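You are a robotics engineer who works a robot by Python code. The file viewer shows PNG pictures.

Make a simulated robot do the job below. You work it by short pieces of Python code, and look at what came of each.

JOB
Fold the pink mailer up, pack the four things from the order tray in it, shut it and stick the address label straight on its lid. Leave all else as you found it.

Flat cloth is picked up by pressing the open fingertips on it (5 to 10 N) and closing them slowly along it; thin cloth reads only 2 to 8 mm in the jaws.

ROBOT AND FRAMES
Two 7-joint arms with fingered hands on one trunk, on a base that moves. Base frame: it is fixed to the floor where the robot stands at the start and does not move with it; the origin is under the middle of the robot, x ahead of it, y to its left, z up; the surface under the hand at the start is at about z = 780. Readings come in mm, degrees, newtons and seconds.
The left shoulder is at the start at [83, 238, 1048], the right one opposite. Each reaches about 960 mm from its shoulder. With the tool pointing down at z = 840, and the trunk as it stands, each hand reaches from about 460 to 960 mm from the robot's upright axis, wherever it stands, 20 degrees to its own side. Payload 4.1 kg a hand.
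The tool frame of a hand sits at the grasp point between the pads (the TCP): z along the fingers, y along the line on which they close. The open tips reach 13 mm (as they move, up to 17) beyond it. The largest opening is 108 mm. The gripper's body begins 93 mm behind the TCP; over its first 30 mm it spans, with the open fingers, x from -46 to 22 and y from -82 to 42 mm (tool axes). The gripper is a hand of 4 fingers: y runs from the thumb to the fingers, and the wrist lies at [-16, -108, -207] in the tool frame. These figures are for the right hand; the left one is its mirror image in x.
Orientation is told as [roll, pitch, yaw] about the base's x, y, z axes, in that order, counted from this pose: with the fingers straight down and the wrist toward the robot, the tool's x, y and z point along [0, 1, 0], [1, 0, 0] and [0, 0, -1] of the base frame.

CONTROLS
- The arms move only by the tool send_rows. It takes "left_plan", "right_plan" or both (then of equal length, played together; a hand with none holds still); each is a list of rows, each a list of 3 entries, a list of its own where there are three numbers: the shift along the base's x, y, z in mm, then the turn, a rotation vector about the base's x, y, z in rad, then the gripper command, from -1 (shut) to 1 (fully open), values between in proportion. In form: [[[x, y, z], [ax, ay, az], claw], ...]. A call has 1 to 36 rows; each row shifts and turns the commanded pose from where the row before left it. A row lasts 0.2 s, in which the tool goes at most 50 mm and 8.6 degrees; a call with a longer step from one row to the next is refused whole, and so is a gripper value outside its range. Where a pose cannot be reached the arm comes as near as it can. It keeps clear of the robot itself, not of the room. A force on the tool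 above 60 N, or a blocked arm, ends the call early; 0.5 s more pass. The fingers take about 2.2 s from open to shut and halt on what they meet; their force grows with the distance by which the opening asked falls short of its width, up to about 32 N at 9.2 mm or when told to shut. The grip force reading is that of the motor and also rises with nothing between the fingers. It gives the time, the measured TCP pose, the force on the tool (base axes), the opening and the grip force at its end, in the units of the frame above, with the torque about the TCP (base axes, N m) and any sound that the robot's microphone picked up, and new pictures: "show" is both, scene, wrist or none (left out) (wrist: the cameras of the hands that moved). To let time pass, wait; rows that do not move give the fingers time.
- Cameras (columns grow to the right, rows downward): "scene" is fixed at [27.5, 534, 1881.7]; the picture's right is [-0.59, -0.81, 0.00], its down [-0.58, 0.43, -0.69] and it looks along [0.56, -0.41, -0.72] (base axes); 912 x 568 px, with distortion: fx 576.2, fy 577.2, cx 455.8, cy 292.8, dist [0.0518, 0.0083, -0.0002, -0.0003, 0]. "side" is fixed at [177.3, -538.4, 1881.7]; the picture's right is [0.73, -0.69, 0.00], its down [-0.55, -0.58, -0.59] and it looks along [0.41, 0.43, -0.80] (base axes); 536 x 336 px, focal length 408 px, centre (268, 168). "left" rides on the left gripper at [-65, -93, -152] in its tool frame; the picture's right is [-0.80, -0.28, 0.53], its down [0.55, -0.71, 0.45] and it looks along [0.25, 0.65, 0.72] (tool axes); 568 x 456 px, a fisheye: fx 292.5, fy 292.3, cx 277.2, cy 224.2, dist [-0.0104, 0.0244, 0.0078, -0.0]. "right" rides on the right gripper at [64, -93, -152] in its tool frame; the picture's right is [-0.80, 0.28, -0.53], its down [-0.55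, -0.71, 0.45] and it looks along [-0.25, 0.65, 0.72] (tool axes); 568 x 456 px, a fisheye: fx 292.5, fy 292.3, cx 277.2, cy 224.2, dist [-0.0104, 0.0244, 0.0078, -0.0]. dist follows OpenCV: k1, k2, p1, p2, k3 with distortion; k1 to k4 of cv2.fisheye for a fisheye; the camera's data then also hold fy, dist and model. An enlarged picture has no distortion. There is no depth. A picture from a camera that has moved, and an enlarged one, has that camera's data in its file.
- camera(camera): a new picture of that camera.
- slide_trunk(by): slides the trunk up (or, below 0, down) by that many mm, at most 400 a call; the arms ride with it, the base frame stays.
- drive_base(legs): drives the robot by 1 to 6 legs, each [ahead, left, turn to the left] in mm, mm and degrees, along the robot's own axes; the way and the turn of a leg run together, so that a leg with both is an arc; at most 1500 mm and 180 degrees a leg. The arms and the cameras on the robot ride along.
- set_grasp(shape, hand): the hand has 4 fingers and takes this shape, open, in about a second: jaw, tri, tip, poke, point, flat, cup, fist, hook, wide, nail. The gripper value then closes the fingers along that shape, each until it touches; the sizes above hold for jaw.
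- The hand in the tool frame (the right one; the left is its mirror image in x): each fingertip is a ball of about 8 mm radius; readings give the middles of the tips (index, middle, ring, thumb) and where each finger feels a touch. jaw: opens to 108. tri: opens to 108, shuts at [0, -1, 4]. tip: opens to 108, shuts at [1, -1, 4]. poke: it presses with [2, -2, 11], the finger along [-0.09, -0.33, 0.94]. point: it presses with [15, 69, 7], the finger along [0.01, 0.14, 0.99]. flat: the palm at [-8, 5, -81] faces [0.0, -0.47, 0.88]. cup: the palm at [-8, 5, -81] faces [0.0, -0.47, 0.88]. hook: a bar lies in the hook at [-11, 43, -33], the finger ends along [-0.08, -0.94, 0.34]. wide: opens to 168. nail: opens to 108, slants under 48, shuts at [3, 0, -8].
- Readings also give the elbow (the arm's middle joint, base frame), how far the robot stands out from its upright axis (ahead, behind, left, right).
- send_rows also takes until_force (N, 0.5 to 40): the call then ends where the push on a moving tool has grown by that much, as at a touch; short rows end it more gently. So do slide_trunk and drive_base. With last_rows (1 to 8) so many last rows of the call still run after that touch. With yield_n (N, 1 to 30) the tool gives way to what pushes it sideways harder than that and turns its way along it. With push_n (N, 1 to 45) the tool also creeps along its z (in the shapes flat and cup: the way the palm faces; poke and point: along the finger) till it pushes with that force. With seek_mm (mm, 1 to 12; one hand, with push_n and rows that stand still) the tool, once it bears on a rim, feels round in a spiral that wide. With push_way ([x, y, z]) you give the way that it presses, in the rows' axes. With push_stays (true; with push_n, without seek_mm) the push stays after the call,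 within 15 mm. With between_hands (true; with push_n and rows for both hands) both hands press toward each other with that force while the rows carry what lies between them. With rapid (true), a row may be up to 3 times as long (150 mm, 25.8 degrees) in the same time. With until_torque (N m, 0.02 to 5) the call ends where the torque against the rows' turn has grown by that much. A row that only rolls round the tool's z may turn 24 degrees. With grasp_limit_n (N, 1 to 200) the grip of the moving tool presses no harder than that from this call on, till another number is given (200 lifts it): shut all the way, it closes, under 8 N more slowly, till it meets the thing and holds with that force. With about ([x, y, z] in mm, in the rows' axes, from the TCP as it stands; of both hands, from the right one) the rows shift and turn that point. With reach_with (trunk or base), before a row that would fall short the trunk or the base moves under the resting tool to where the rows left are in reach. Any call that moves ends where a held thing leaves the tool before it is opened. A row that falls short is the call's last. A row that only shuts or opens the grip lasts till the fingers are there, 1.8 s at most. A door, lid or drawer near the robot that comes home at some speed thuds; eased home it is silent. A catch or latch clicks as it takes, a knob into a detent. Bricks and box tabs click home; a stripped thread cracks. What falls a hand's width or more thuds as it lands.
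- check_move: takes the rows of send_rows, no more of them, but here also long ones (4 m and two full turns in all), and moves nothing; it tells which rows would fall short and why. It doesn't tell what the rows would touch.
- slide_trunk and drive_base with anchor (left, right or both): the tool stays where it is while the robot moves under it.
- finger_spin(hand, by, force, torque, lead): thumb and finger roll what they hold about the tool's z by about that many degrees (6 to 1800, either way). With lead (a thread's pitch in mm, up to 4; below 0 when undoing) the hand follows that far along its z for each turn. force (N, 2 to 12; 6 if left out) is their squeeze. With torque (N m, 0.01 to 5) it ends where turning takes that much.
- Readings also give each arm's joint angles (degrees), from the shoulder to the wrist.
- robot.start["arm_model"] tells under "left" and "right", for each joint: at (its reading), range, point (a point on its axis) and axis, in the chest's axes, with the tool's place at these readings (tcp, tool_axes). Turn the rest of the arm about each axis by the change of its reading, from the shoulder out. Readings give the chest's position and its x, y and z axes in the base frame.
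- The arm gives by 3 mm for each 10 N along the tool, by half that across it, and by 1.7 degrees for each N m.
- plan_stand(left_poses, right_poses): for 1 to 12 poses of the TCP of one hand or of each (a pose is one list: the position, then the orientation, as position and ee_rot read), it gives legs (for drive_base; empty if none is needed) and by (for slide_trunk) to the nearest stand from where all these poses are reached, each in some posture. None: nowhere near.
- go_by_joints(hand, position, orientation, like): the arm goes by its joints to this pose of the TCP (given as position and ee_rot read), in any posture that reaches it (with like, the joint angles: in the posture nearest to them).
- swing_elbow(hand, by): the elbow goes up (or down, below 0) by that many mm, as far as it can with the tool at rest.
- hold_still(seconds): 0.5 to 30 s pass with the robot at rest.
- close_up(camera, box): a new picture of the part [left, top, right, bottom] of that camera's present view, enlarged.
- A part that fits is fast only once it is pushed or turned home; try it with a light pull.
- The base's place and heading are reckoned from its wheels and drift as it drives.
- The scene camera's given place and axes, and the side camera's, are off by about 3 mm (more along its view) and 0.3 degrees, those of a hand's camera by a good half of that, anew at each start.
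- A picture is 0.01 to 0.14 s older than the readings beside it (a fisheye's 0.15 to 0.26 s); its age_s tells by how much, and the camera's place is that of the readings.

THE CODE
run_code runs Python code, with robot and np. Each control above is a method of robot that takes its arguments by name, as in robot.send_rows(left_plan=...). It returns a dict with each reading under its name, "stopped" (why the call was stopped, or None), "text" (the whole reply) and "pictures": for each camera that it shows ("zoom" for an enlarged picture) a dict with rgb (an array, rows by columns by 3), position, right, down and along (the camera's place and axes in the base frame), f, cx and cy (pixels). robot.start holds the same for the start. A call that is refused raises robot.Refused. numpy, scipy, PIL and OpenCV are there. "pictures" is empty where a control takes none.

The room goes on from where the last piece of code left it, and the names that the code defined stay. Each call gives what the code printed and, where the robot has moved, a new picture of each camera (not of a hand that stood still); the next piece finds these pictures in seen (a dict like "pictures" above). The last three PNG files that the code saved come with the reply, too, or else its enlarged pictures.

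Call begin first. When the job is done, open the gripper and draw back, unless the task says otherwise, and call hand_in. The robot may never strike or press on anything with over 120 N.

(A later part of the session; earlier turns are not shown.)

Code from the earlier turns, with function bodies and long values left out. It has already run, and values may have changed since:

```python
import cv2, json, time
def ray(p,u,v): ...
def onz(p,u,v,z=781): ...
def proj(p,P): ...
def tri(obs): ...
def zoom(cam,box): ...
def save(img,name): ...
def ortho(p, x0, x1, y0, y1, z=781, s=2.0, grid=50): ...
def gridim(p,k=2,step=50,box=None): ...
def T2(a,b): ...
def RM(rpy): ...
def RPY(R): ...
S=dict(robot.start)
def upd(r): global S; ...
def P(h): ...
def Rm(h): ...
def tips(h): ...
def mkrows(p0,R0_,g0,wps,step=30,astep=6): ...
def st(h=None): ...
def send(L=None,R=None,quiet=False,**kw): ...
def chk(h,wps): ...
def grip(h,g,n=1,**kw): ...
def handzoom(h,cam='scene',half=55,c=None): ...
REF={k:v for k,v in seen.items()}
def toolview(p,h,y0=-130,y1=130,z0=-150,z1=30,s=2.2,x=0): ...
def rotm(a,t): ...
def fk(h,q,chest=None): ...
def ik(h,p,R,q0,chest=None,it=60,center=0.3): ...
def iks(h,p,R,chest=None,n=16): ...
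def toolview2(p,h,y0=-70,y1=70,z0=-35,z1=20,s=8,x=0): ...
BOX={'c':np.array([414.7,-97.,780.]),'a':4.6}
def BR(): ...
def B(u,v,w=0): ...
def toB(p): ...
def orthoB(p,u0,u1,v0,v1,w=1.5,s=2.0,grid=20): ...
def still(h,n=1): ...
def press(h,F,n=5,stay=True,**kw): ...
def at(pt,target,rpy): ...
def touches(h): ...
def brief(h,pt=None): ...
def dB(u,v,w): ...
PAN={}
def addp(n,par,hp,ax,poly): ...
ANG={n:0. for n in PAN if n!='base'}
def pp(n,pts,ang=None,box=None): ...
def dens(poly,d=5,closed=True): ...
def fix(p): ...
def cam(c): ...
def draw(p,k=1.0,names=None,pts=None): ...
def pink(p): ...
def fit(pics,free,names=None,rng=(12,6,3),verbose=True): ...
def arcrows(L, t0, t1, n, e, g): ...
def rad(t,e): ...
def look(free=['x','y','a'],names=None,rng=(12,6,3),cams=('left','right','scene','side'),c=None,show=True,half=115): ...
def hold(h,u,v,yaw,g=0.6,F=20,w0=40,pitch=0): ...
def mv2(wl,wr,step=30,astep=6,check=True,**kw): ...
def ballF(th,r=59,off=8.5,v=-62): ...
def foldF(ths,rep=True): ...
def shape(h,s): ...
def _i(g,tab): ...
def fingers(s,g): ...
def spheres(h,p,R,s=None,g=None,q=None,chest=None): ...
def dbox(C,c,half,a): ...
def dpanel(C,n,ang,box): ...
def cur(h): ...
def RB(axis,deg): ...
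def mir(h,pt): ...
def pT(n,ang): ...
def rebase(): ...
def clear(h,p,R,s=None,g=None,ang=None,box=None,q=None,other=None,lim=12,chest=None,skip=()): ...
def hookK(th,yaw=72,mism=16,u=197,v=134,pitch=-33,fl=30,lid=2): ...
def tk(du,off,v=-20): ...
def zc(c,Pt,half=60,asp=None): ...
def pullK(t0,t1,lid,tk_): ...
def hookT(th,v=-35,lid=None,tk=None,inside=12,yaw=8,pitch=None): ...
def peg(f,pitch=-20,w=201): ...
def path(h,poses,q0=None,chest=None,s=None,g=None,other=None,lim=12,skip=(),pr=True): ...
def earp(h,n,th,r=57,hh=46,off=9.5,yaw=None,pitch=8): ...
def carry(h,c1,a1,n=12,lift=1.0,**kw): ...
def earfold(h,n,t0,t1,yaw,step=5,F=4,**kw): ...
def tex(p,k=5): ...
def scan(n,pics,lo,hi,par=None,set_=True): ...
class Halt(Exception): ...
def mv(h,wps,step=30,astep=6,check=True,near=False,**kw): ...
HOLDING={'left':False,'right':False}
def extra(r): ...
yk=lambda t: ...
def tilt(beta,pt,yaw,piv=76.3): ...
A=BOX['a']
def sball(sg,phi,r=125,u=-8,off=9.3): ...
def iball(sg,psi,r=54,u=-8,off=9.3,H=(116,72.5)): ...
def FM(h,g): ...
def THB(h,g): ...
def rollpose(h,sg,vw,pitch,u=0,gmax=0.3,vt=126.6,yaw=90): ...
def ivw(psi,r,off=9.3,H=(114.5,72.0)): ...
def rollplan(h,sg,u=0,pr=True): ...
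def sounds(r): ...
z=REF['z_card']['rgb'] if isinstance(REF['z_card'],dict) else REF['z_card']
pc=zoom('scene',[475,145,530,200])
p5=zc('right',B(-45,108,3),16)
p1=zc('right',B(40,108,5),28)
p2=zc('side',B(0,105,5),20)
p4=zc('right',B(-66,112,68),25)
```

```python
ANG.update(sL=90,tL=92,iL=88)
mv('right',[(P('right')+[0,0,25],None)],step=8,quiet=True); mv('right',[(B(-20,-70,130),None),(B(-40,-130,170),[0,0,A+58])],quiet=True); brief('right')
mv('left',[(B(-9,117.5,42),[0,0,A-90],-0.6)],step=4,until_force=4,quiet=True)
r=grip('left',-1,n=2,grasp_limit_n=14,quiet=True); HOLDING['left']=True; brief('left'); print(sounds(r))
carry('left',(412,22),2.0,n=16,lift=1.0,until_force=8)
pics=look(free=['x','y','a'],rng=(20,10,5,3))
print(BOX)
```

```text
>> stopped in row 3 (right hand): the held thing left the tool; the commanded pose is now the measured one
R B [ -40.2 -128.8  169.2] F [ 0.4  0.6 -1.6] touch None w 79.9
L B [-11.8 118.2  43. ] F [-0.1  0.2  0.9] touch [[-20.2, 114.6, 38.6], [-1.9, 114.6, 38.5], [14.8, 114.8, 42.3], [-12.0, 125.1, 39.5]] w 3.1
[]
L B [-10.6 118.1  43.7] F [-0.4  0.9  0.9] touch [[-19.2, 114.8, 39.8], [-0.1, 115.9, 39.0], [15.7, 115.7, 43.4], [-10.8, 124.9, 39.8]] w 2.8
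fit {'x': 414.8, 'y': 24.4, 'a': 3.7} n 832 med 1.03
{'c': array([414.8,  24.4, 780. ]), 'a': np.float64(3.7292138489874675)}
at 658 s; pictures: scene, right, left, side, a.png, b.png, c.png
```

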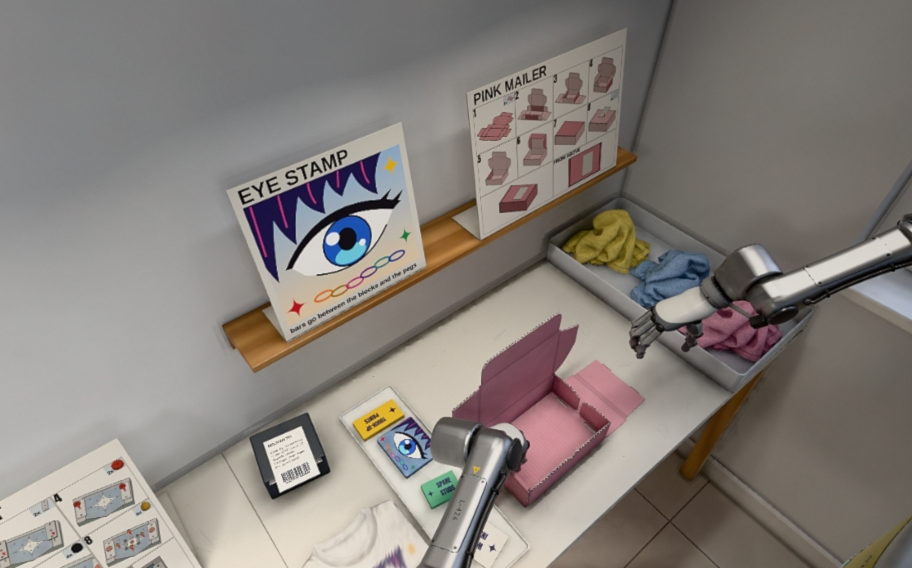

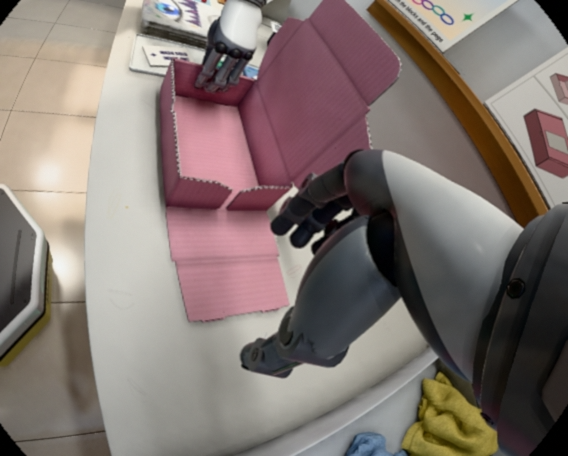

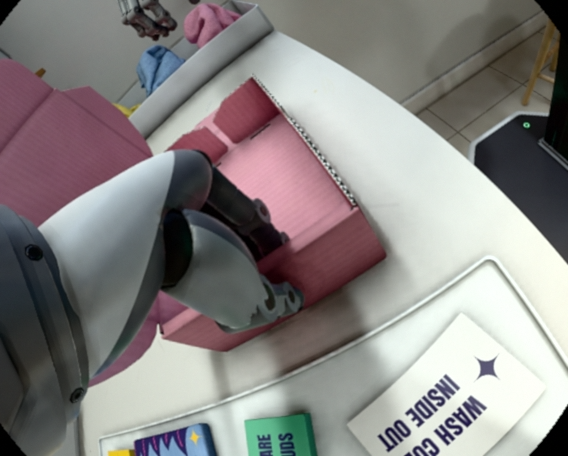

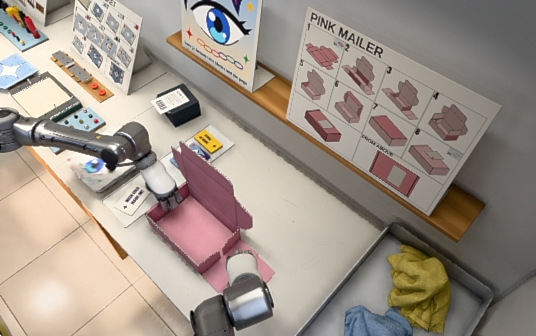

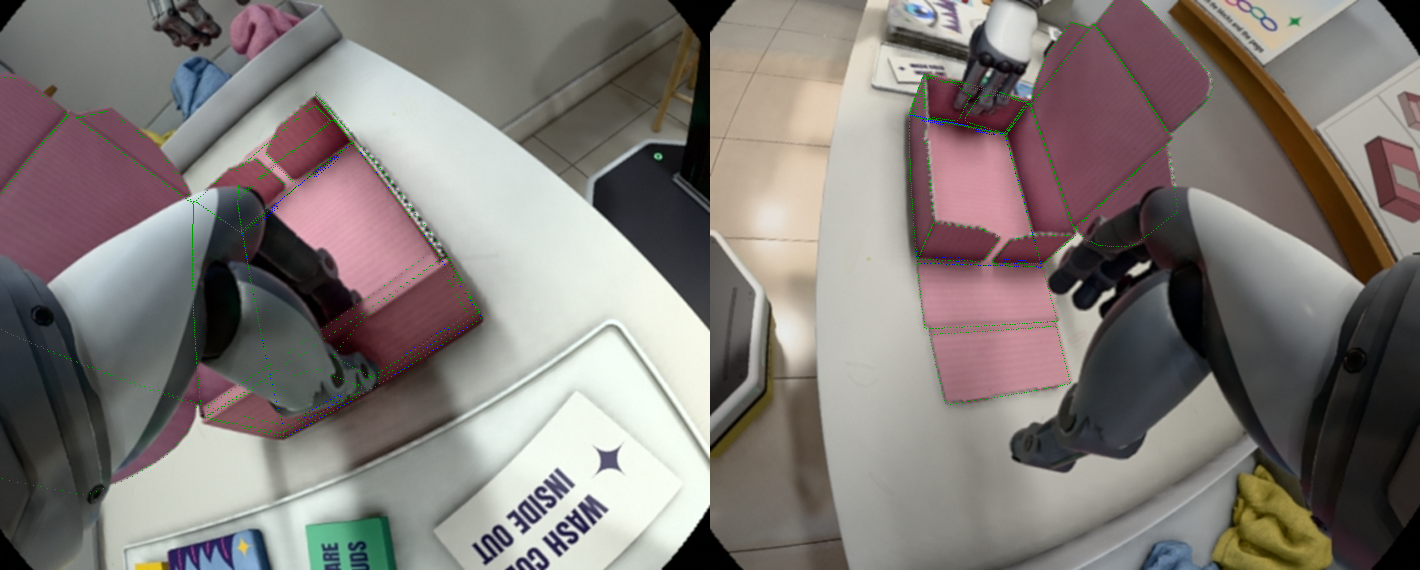

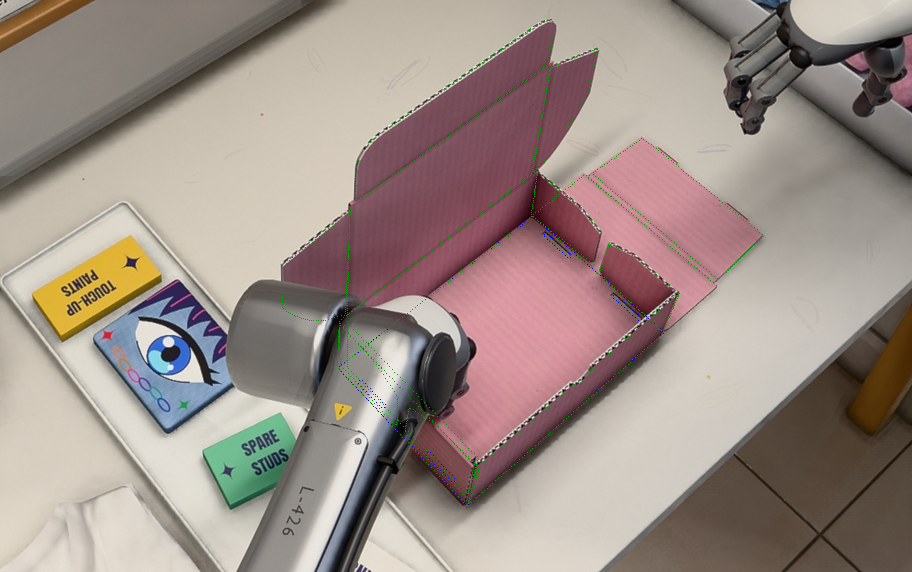

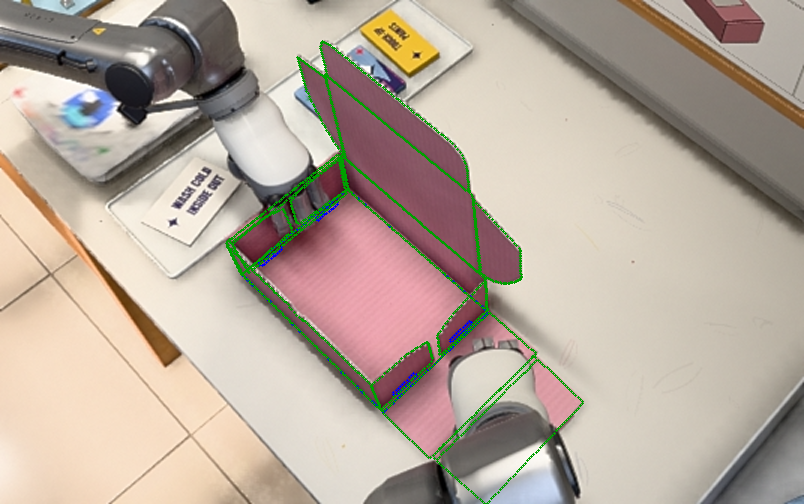

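```python
A=BOX['a']
PL0=P('left').copy(); RL0=Rm('left').copy()
def tiltR(beta,p0,R0,dz=0):
    R=RB([0,1,0],beta); return B(76.3,0,dz)+R@(p0-B(76.3,0,0)), R@R0
path('left',[tiltR(b,PL0,RL0) for b in (0,9,18)],s='jaw',g=-0.9,other=cur('right'),lim=15,skip=tuple(PAN))
shape('right','nail'); grip('right',-0.15,n=2,quiet=True)
r=mv('left',[tiltR(b,PL0,RL0,-0.5)+(None,2) for b in (3,6,9,12,15,18)],until_force=8,quiet=True); brief('left')
ANG.update(bp=18,bz=23.6,bu=3.7)
pics=look(free=['bp','br','bz','bu','bv','by'],rng=(20,10,5,3))
print([toB(x) for x in pp('iR',[(-44,-260.5,0),(-20,-260.5,0),(4,-260.5,0)])])
```

```text
0 OK  36 [ 48  52 -55 108  88 -59 -34] 
1 OK  45 [ 51  49 -53  99  99 -67 -37] 
2 OK  39 [ 54  45 -52  88 107 -76 -39] 
L B [  6.8 116.6  68.7] F [ 0.3  0.7 -0.4] touch [[-3.2, 113.6, 67.7], [15.0, 115.0, 61.3], [33.1, 113.2, 60.2], [5.8, 123.0, 64.9]] w 2.9
fit {'bp': 16.2, 'br': -0.6, 'bz': 23.5, 'bu': 4.5, 'bv': 2.2, 'by': -0.9} n 699 med 0.77
[array([ -41. , -257.6,   39.5]), array([ -17.9, -258. ,   32.8]), array([   5.1, -258.3,   26.1])]
at 664 s; pictures: scene, right, left, side, a.png, b.png, c.png
```

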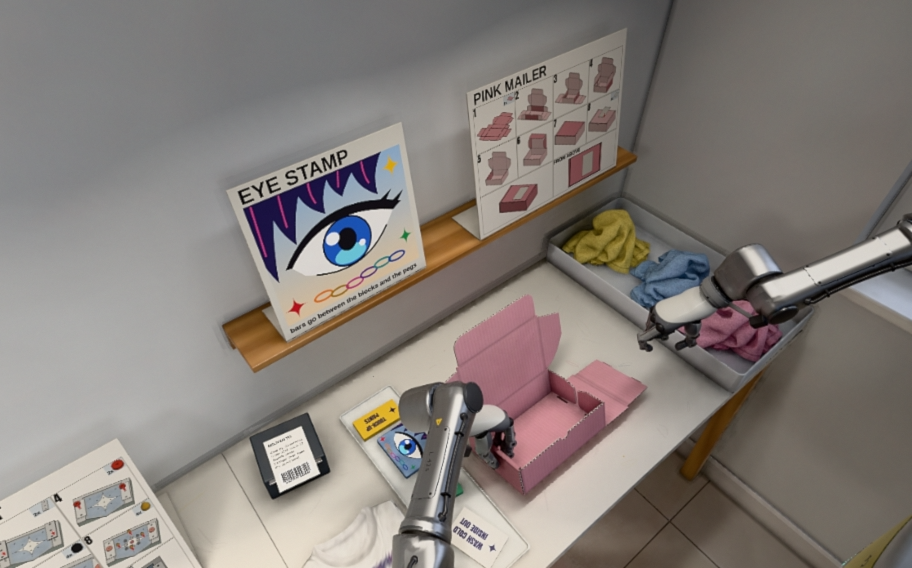

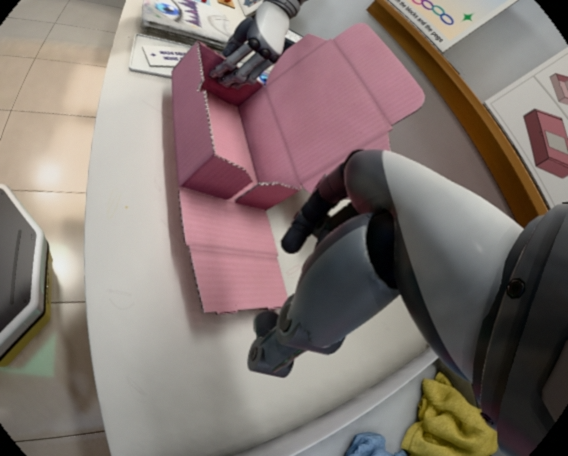

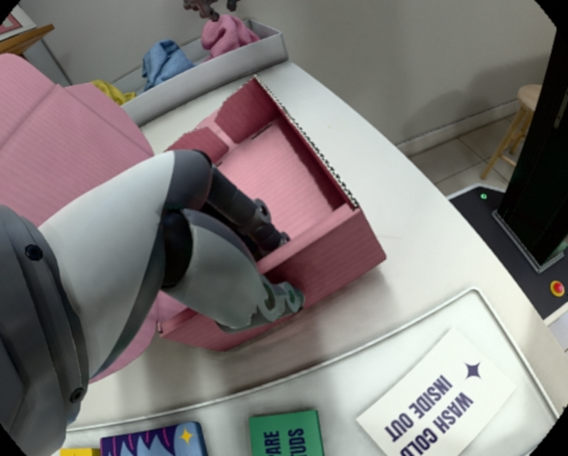

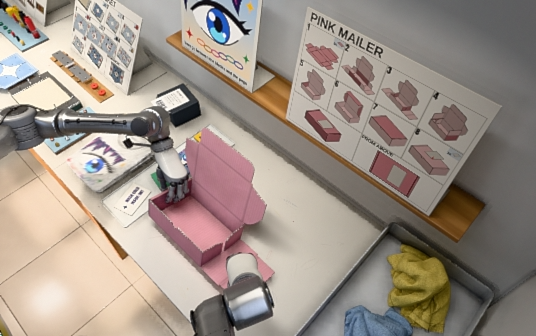

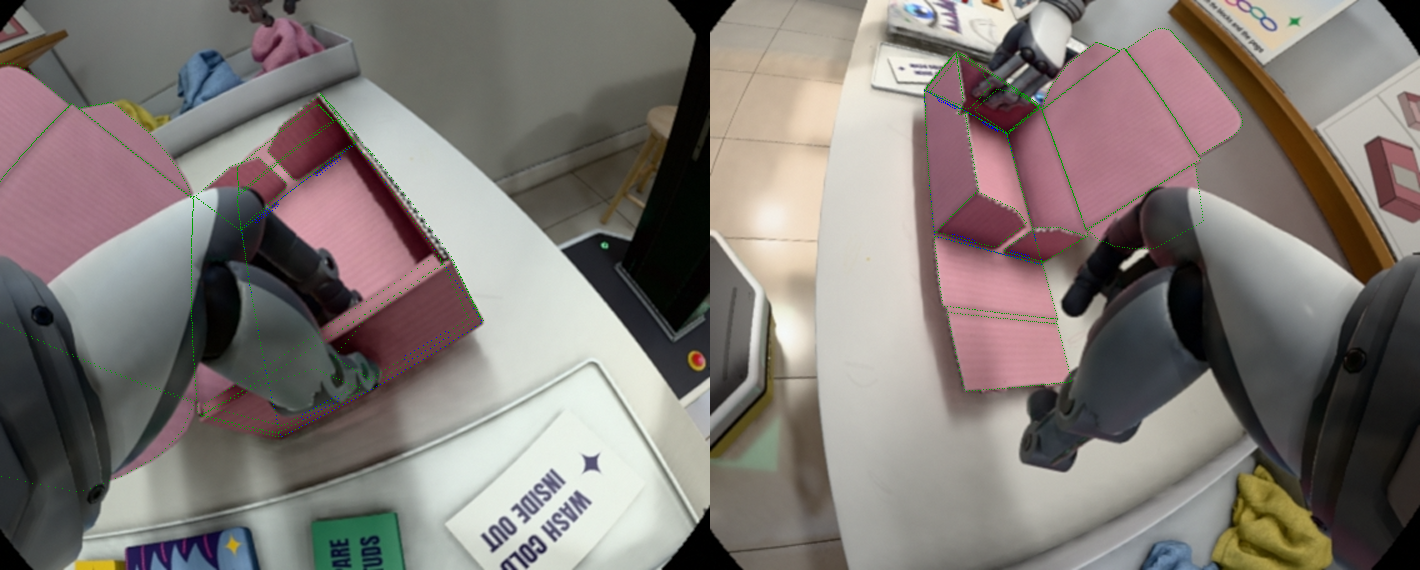

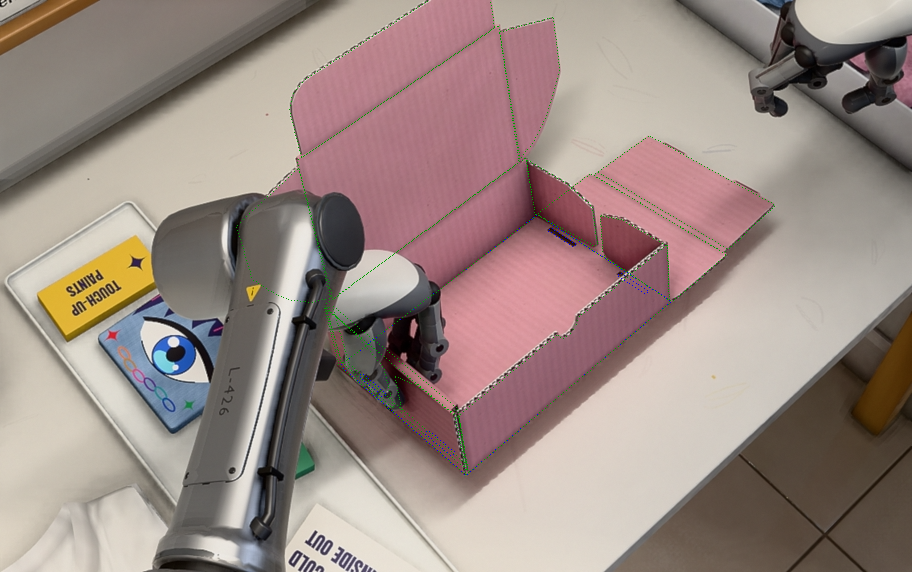

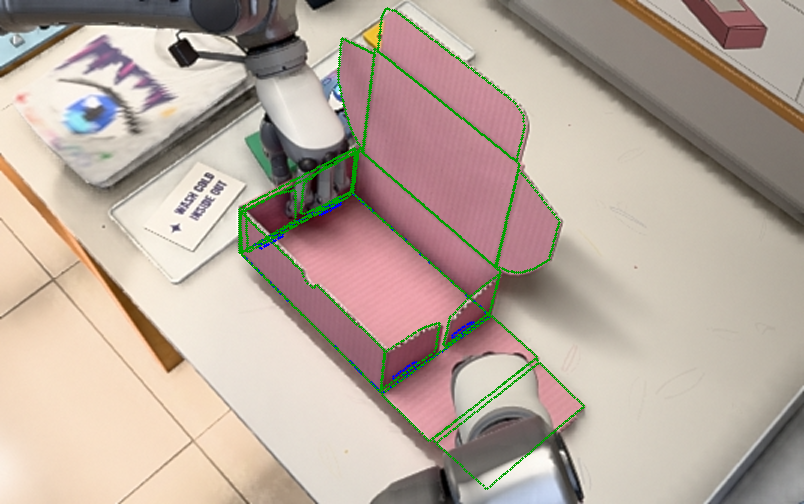

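```python
TBR2=np.array(fingers('nail',-0.15)['thumb'][-1],float)
o=[0,-29,A+88]
ps=[(at(TBR2,B(-22,-290,120),o),o),(at(TBR2,B(-22,-288,60),o),o),(at(TBR2,B(-22,-280,23),o),o),(at(TBR2,B(-22,-262,22),o),o),(at(TBR2,B(-22,-244,21.5),o),o)]
w=path('right',ps,s='nail',g=-0.15,other=cur('left'),lim=20)
if w>5:
    mv('right',[ps[0],ps[1]],quiet=True); brief('right',TBR2)
    mv('right',ps[2:],step=6,until_force=3,quiet=True); brief('right',TBR2)
    pics=look(free=None)
```

```text
0 OK  35 [ 31  49 -15  93 116 -80 -64] 
1 OK  34 [ 29  45 -16  89 113 -80 -70] wrist/cloth:5
2 OK  35 [ 28  42 -17  85 111 -80 -73] wrist/cloth:-26 indexT/iR:8 thumb2/table:11 thumbT/iR:15 mid2/iR:18 wrist/bin:18
3 OK  36 [ 28  41 -18  87 109 -78 -72] wrist/cloth:-17 thumbT/iR:3 indexT/iR:7 thumb2/table:10 indexT/tR:15 mid2/iR:17 wrist/bin:18 indexT/sR:19
4 OK  38 [ 28  40 -19  89 108 -77 -70] wrist/cloth:-12 thumb1/iR:2 indexT/tR:7 indexT/iR:7 indexT/sR:8 thumb2/table:9 mid2/iR:17
R B [ -19.2 -288.2   62.3] F [-0.4  0.4  0. ] touch None w 46.9
R B [ -23.5 -244.1   22.5] F [ 0.9  0.1 -0.1] touch None w 46.9
at 671 s; pictures: scene, right, side, a.png, b.png, c.png
```

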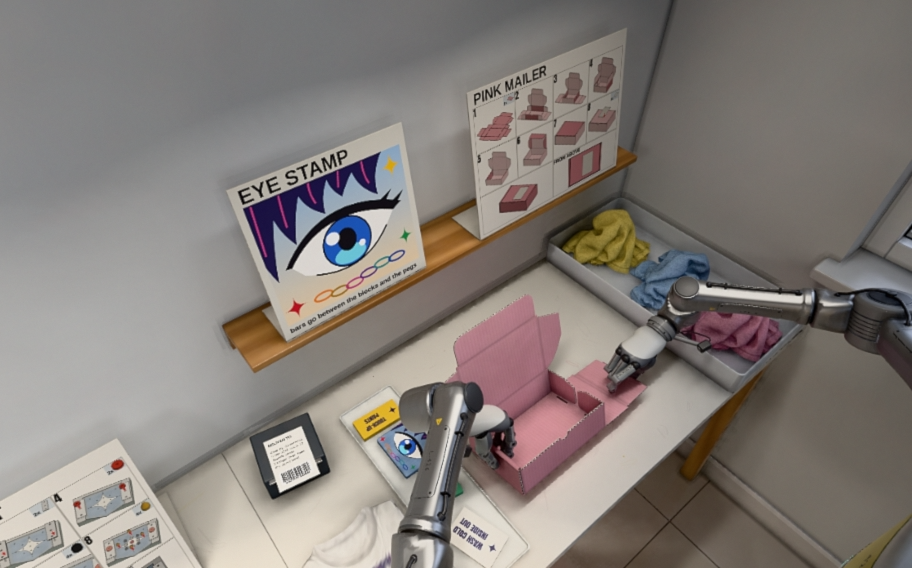

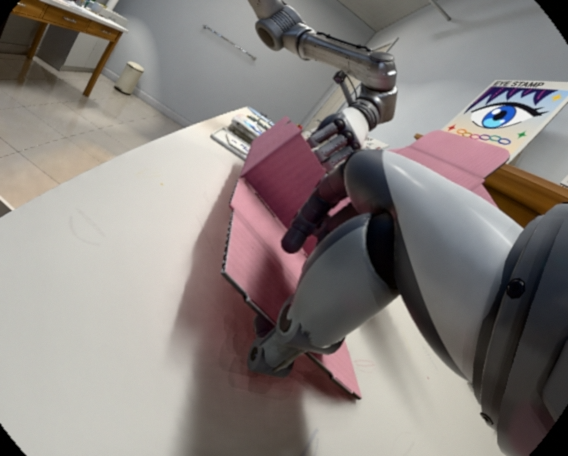

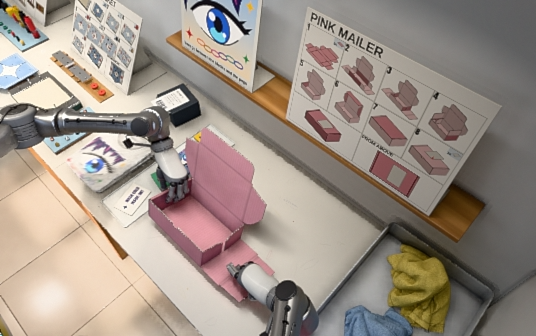

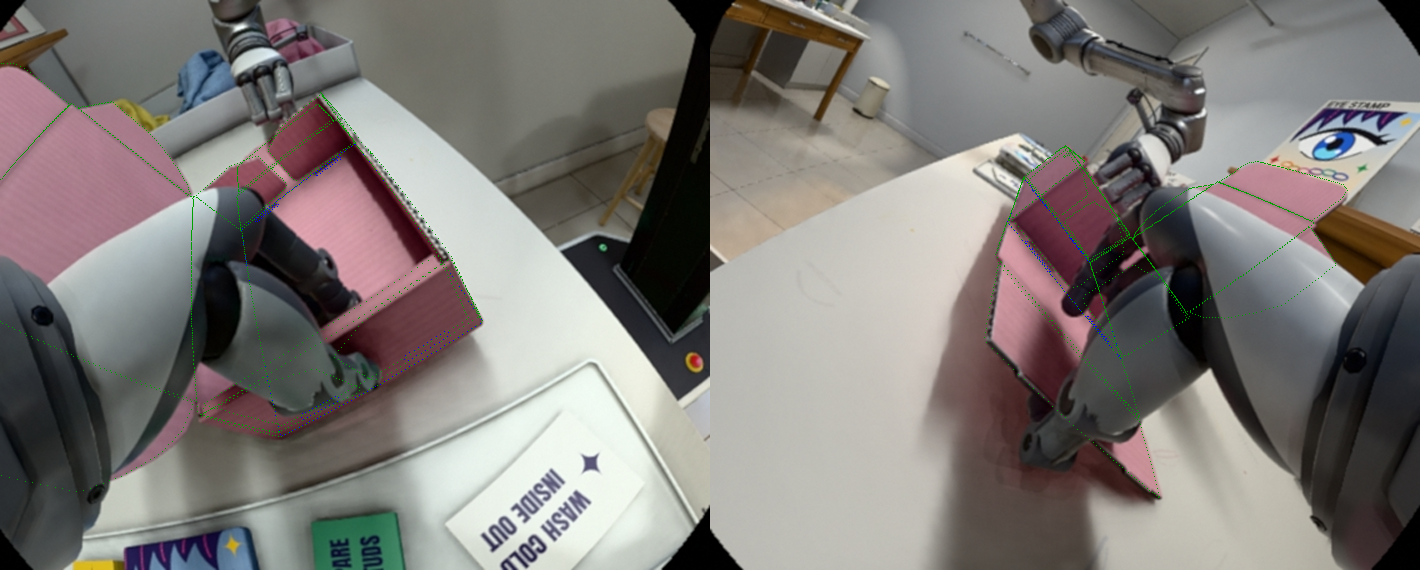

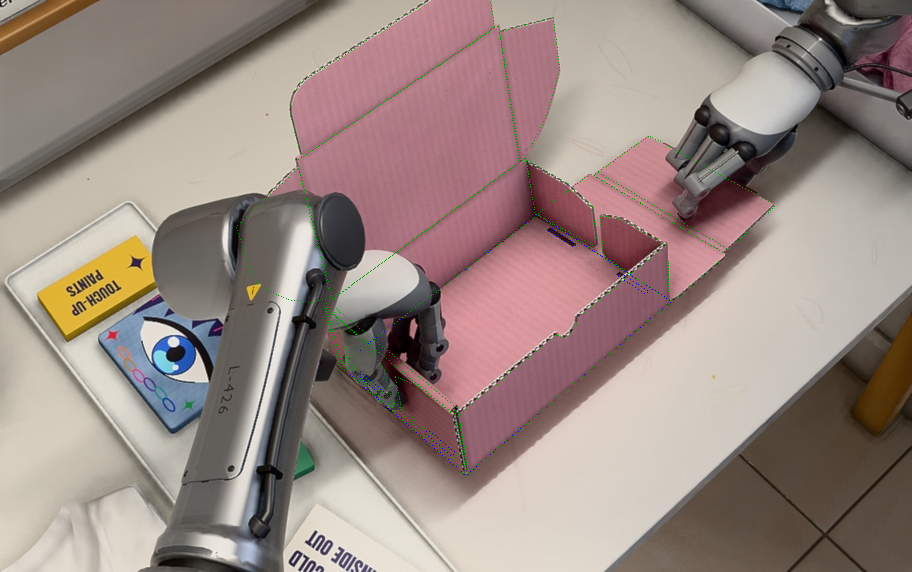

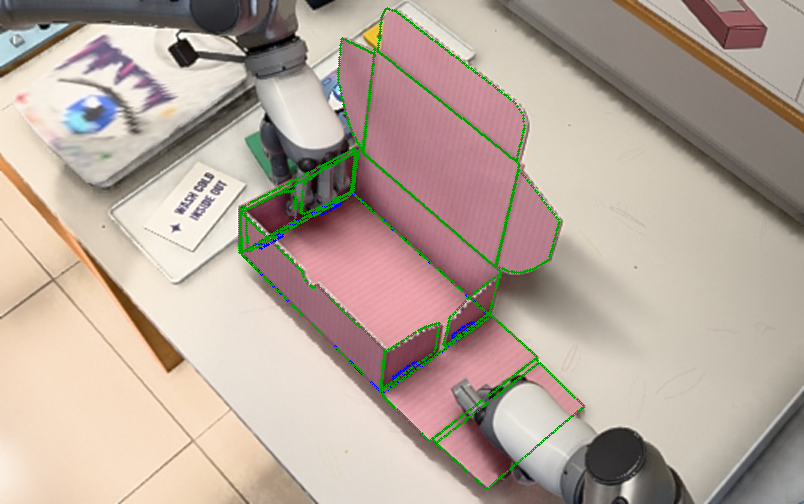

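```python
r=mv('left',[tiltR(b,PL0,RL0,-0.5)+(None,2) for b in (15,12,9,6,3,1)],until_force=10,quiet=True); brief('left'); brief('right',TBR2)
mv('right',[(at(TBR2,B(-10,-240,22),o),o)],step=3,until_force=2.5,quiet=True); brief('right',TBR2)
grip('left',-0.6,n=3,grasp_limit_n=200,quiet=True); HOLDING['left']=False
mv('left',[(P('left')+[0,0,60],None)],step=10,quiet=True); brief('left'); brief('right',TBR2)
ANG.update(bp=0,bz=5,bu=0,bv=0,by=0,br=-2.5,sR=6)
pics=look(free=['br','bz','bu','bv','by','sR'],rng=(20,10,5,3))
oh=[0,0,A-58]
path('left',[(B(-10,50,110),oh),(B(-10,50,60),oh),(B(-10,50,24),oh)],s='jaw',g=0.5,other=cur('right'),lim=15)
```

```text
L B [ -7.5 115.3  44.1] F [-0.5 -0.5 -0.3] touch [[-17.2, 113.8, 40.6], [2.6, 113.0, 39.4], [20.6, 113.8, 42.0], [-7.7, 123.7, 41.0]] w 3.3
R B [ -23.3 -244.    22.3] F [ 0.4 -0.3 -0.7] touch [None, None, None, [-23.5, -243.2, 31.3]] w 45.6
R B [  -8.5 -239.9   20.8] F [ 0.3 -0.8 -0.1] touch [None, None, None, [-8.1, -257.0, 30.9]] w 46.8
L B [ -7.4 114.7 104.2] F [0.6 0.2 0.2] touch None w 23.1
R B [  -8.7 -239.8   20.9] F [0.7 0.3 0. ] touch None w 45.7
fit {'br': -1.9, 'bz': 6.1, 'bu': 3.6, 'bv': 3.9, 'by': 0.7, 'sR': 10.3} n 775 med 0.9
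0 OK  22 [ 54  51 -62 121  54 -58  27] 
1 OK  26 [ 49  48 -65 117  49 -55  25] thumb2/tL:12 thumb2/iL:12
2 OK  29 [ 46  46 -65 114  46 -53  23] indexT/base:3 midT/base:3 thumbT/base:8 ringT/base:8 thumb2/iL:11 midT/table:11 thumb1/tL:14
at 679 s; pictures: scene, right, left, side, a.png, b.png, c.png
```

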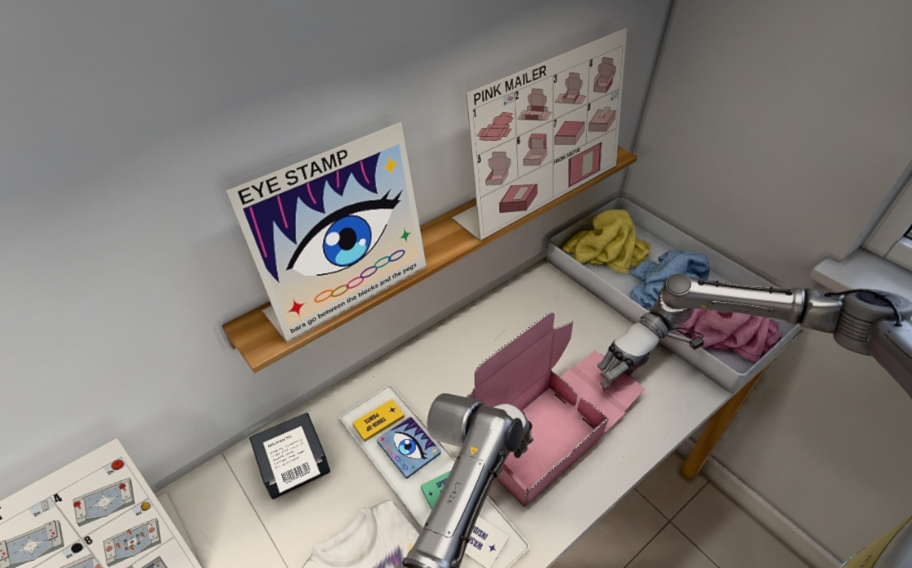

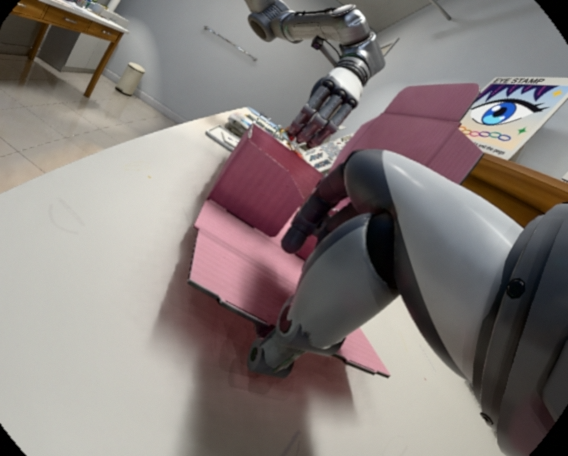

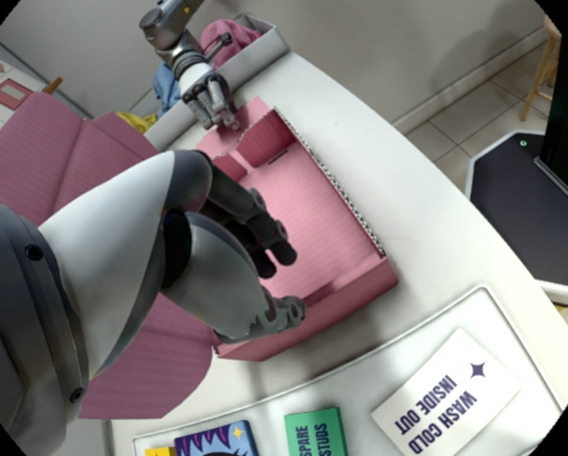

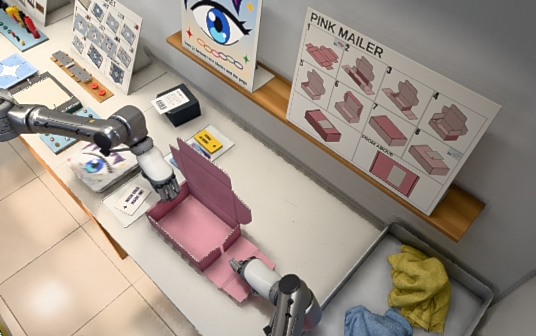

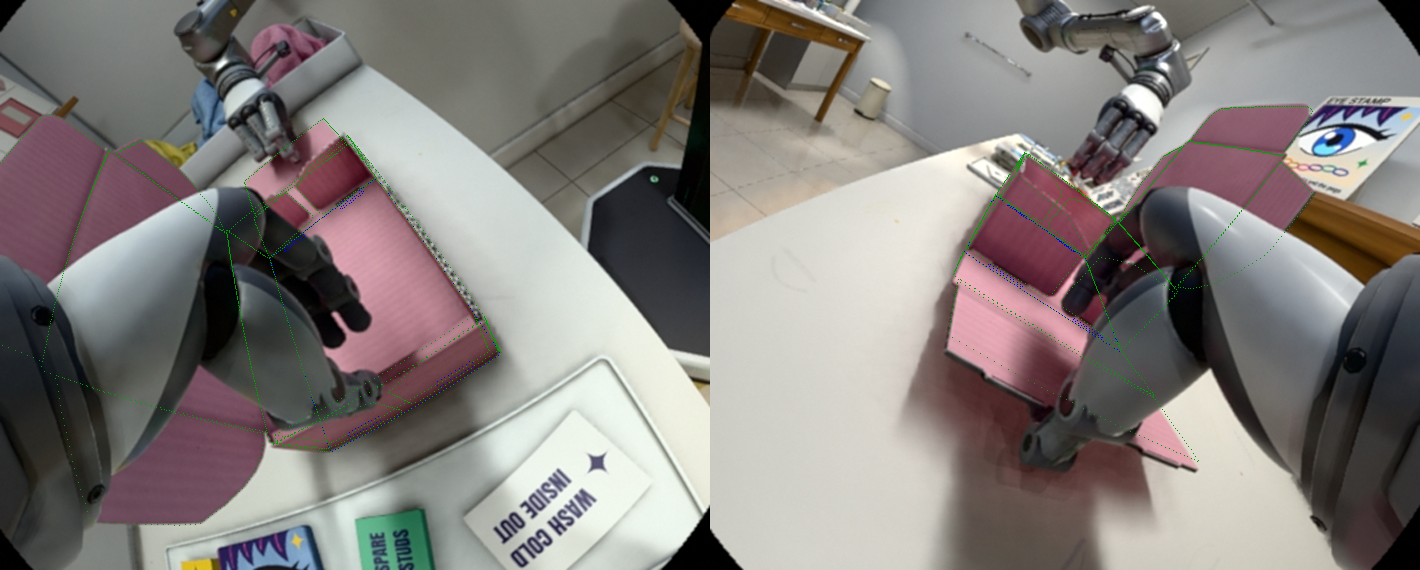

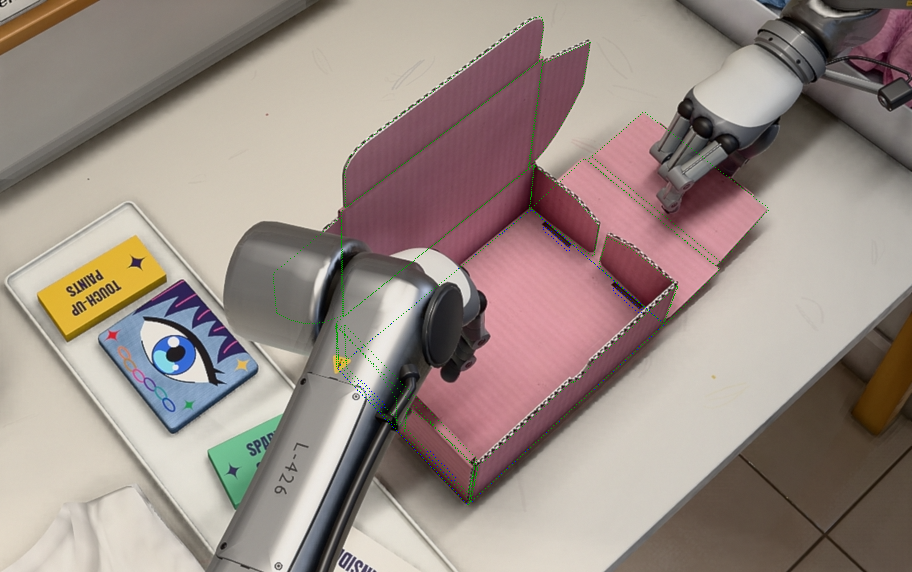

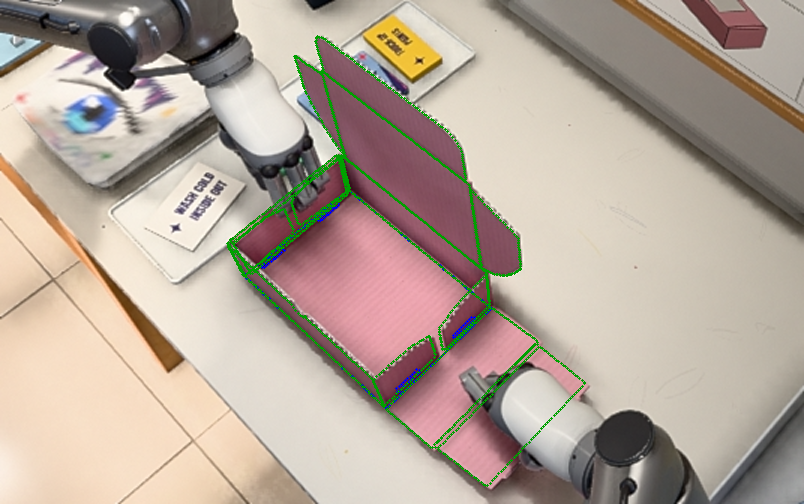

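```python
ANG.update(bp=0.,br=0.,bz=0.,sR=12.); rebase(); A=BOX['a']; print(BOX)
oh=[0,0,A-58]
mv('left',[(B(-10,90,118),None,-0.3),(B(-12,47,112),oh,0.5)],quiet=True)
mv('left',[(B(-12,47,36),oh,0.5)],quiet=True,step=15)
mv('left',[(B(-12,47,8),oh)],step=4,until_force=6,quiet=True); brief('left')
press('left',26,quiet=True); brief('left')
pics=look(free=['x','y','a','sR'],rng=(12,6,3)); A=BOX['a']
brief('right',TBR2)
o=[0,-29,A+90]
ps=[(at(TBR2,sball(-1,f,r,u),o),o,{'sR':f}) for f,r,u in ((17,126,-10),(22,125,-10),(30,125,-10),(40,125,-10),(50,125,-10),(60,125,-10),(75,125,-10),(90,125,-10))]
ps+=[(at(TBR2,iball(-1,f,u=-10),o),o,{'sR':90,'tR':f/2,'iR':f/2}) for f in (20,40,60)]
path('right',ps,s='nail',g=-0.15,other=cur('left'),lim=10)
```

```text
{'c': array([418.1,  28.5, 780. ]), 'a': np.float64(4.41511916166243)}
   >> stopped in row 8 (left hand): the force on the tool changed by as much as was asked; the commanded pose now lies on the row's line, as far along as the tool got
L B [-12.5  47.2  15.5] F [-0.5  0.2  1.5] touch [None, [21.9, 11.6, 3.1], None, None] w 81.9
L B [-11.2  46.6  14.5] F [-1.2  2.5 25.3] touch [None, [23.0, 12.1, 3.3], None, [-38.8, 95.5, 2.3]] w 78.6
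fit {'x': 419.2, 'y': 27.9, 'a': 4.4, 'sR': 15.5} n 912 med 0.83
R B [ -17.5 -243.6   22.2] F [ 0.3 -0.  -0.4] touch [None, None, None, [-17.5, -242.0, 28.9]] w 46.4
0 OK  36 [ 33  39 -22  83 110 -79 -73] wrist/cloth:-2 thumbT/iR:1
1 OK  35 [ 33  39 -21  84 110 -79 -71] thumbT/iR:1 wrist/cloth:9
2 OK  36 [ 33  40 -21  87 110 -78 -69] thumbT/iR:1
3 OK  37 [ 34  40 -21  89 110 -78 -65] thumbT/iR:1
4 OK  38 [ 35  40 -21  92 109 -76 -62] thumbT/iR:0
5 OK  39 [ 36  40 -22  94 108 -75 -59] thumbT/iR:0
6 OK  42 [ 37  38 -24  97 107 -73 -55] thumbT/iR:0
7 OK  44 [ 38  36 -26  99 104 -70 -52] thumbT/iR:0
8 OK  44 [ 39  35 -27  99 102 -69 -50] thumbT/iR:-1
9 OK  44 [ 40  34 -29  99 101 -67 -49] thumbT/iR:-2
10 OK  45 [ 39  32 -30  99  99 -66 -50] thumbT/iR:-2
at 686 s; pictures: scene, left, side, a.png, b.png, c.png
```

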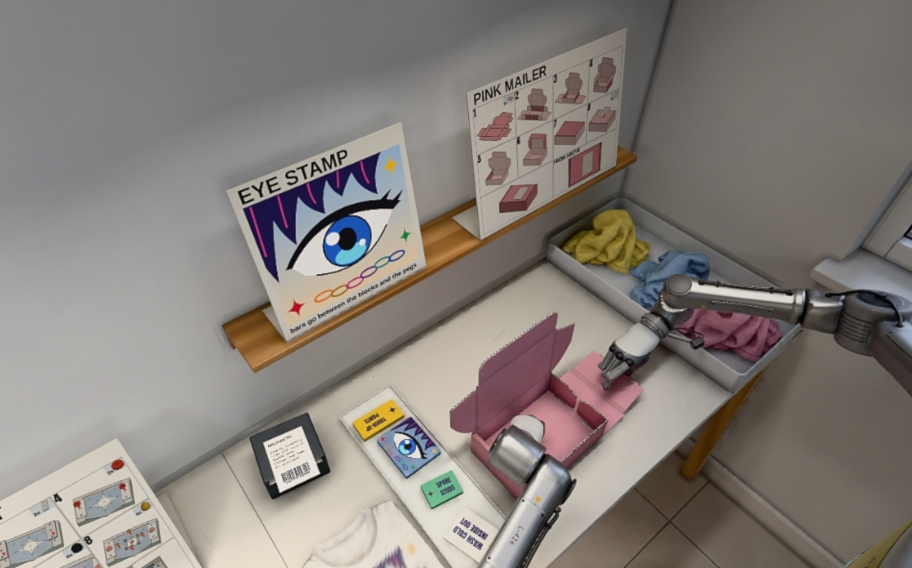

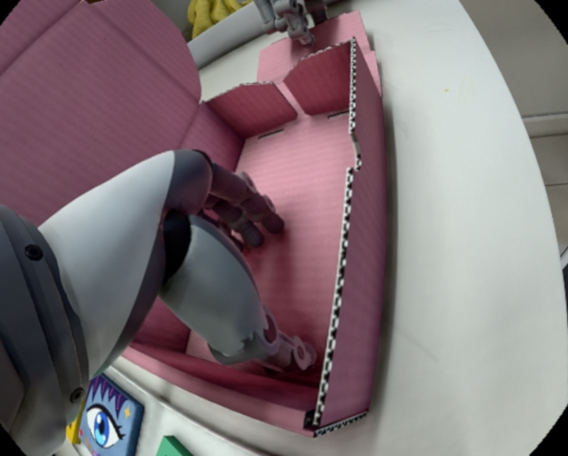

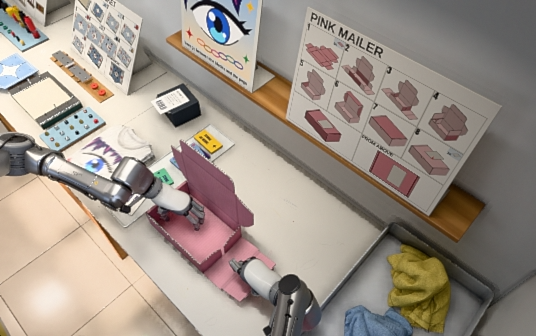

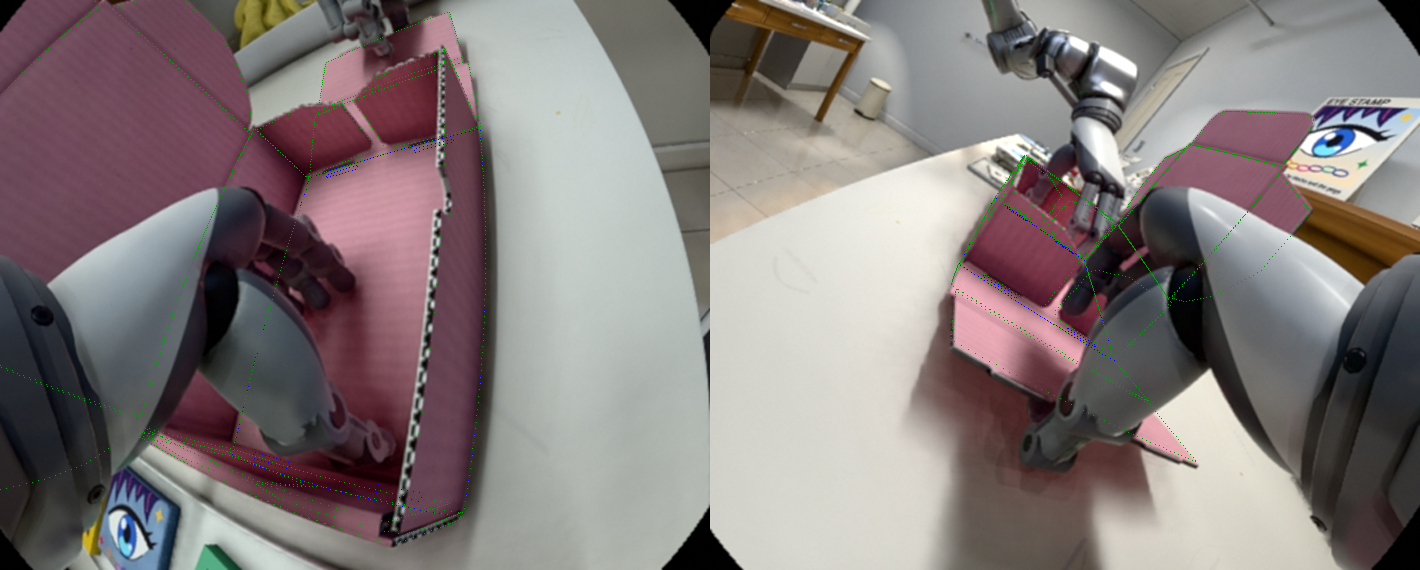

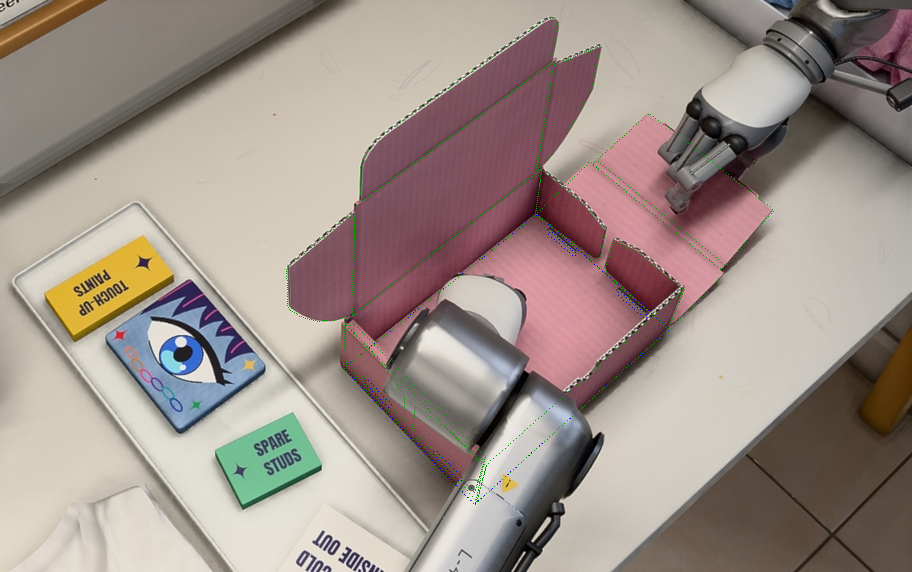

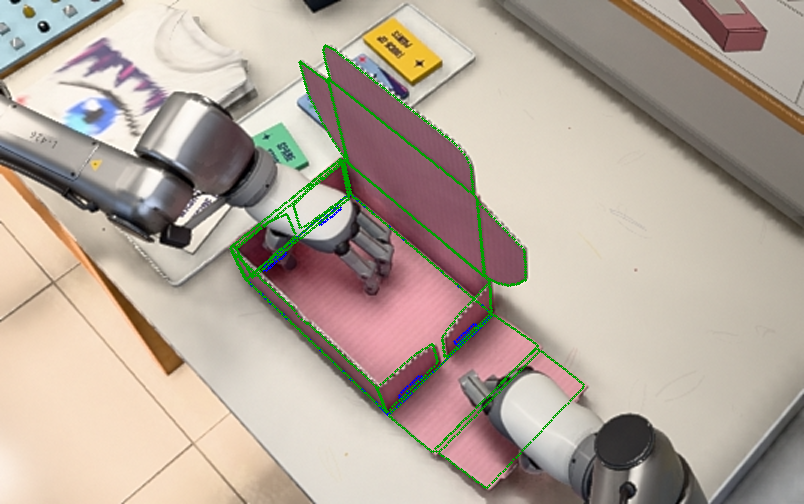

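```python
ok=True
for p in [ps[0:6],ps[6:7],ps[7:8],ps[8:9],ps[9:10],ps[10:11]]:
    r=mv('right',[q[:2] for q in p],step=5,until_force=6,quiet=True); brief('right',TBR2)
    if r['stopped']: ok=False; break
ANG.update(sR=89,tR=31,iR=34)
if ok:
    mv('right',[q[:2] for q in (ps[9],ps[8],ps[7],ps[6])],step=6,quiet=True); brief('right',TBR2)
    mv('right',[(at(TBR2,B(-10,-165,140),o),o),(at(TBR2,B(-10,-195,170),o),o)],step=10,quiet=True)
    shape('right','jaw'); grip('right',0.3,n=2,quiet=True)
    ANG.update(sR=72,tR=6,iR=6)
pics=look(free=['sR','iR'],names=['sR','tR','iR'],rng=(14,8,5,3),c=B(0,-100,60),half=70)
```

```text
R B [  -9.4 -187.6  103.5] F [ 0.3 -0.2 -0.8] touch [None, None, None, [-10.5, -181.1, 107.0]] w 45.7
R B [  -9.7 -157.1  120.9] F [ 0.3 -0.7 -0.3] touch [None, None, None, [-8.9, -148.5, 120.2]] w 45.8
R B [ -10.6 -125.8  124.3] F [ 0.1 -1.5 -0.3] touch [None, None, None, [-5.9, -117.8, 119.4]] w 44.7
R B [  -9.4 -108.5  127.5] F [ 0.7 -2.8  0.4] touch [None, None, None, [-4.9, -100.9, 122.0]] w 46.6
R B [ -8.7 -88.  119.2] F [ 0.  -2.4  0.9] touch [None, None, None, [-14.7, -78.6, 114.1]] w 44.6
R B [-11.1 -73.3 107.5] F [-0.1 -1.6  1.4] touch [None, None, None, [-16.6, -65.1, 101.6]] w 45.4
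R B [ -10.9 -157.5  117.2] F [-0.5  0.5  0.1] touch None w 45.9
fit {'sR': 68.5, 'iR': 14.4} n 140 med 0.63
at 709 s; pictures: scene, right, side, a.png, b.png, c.png
```

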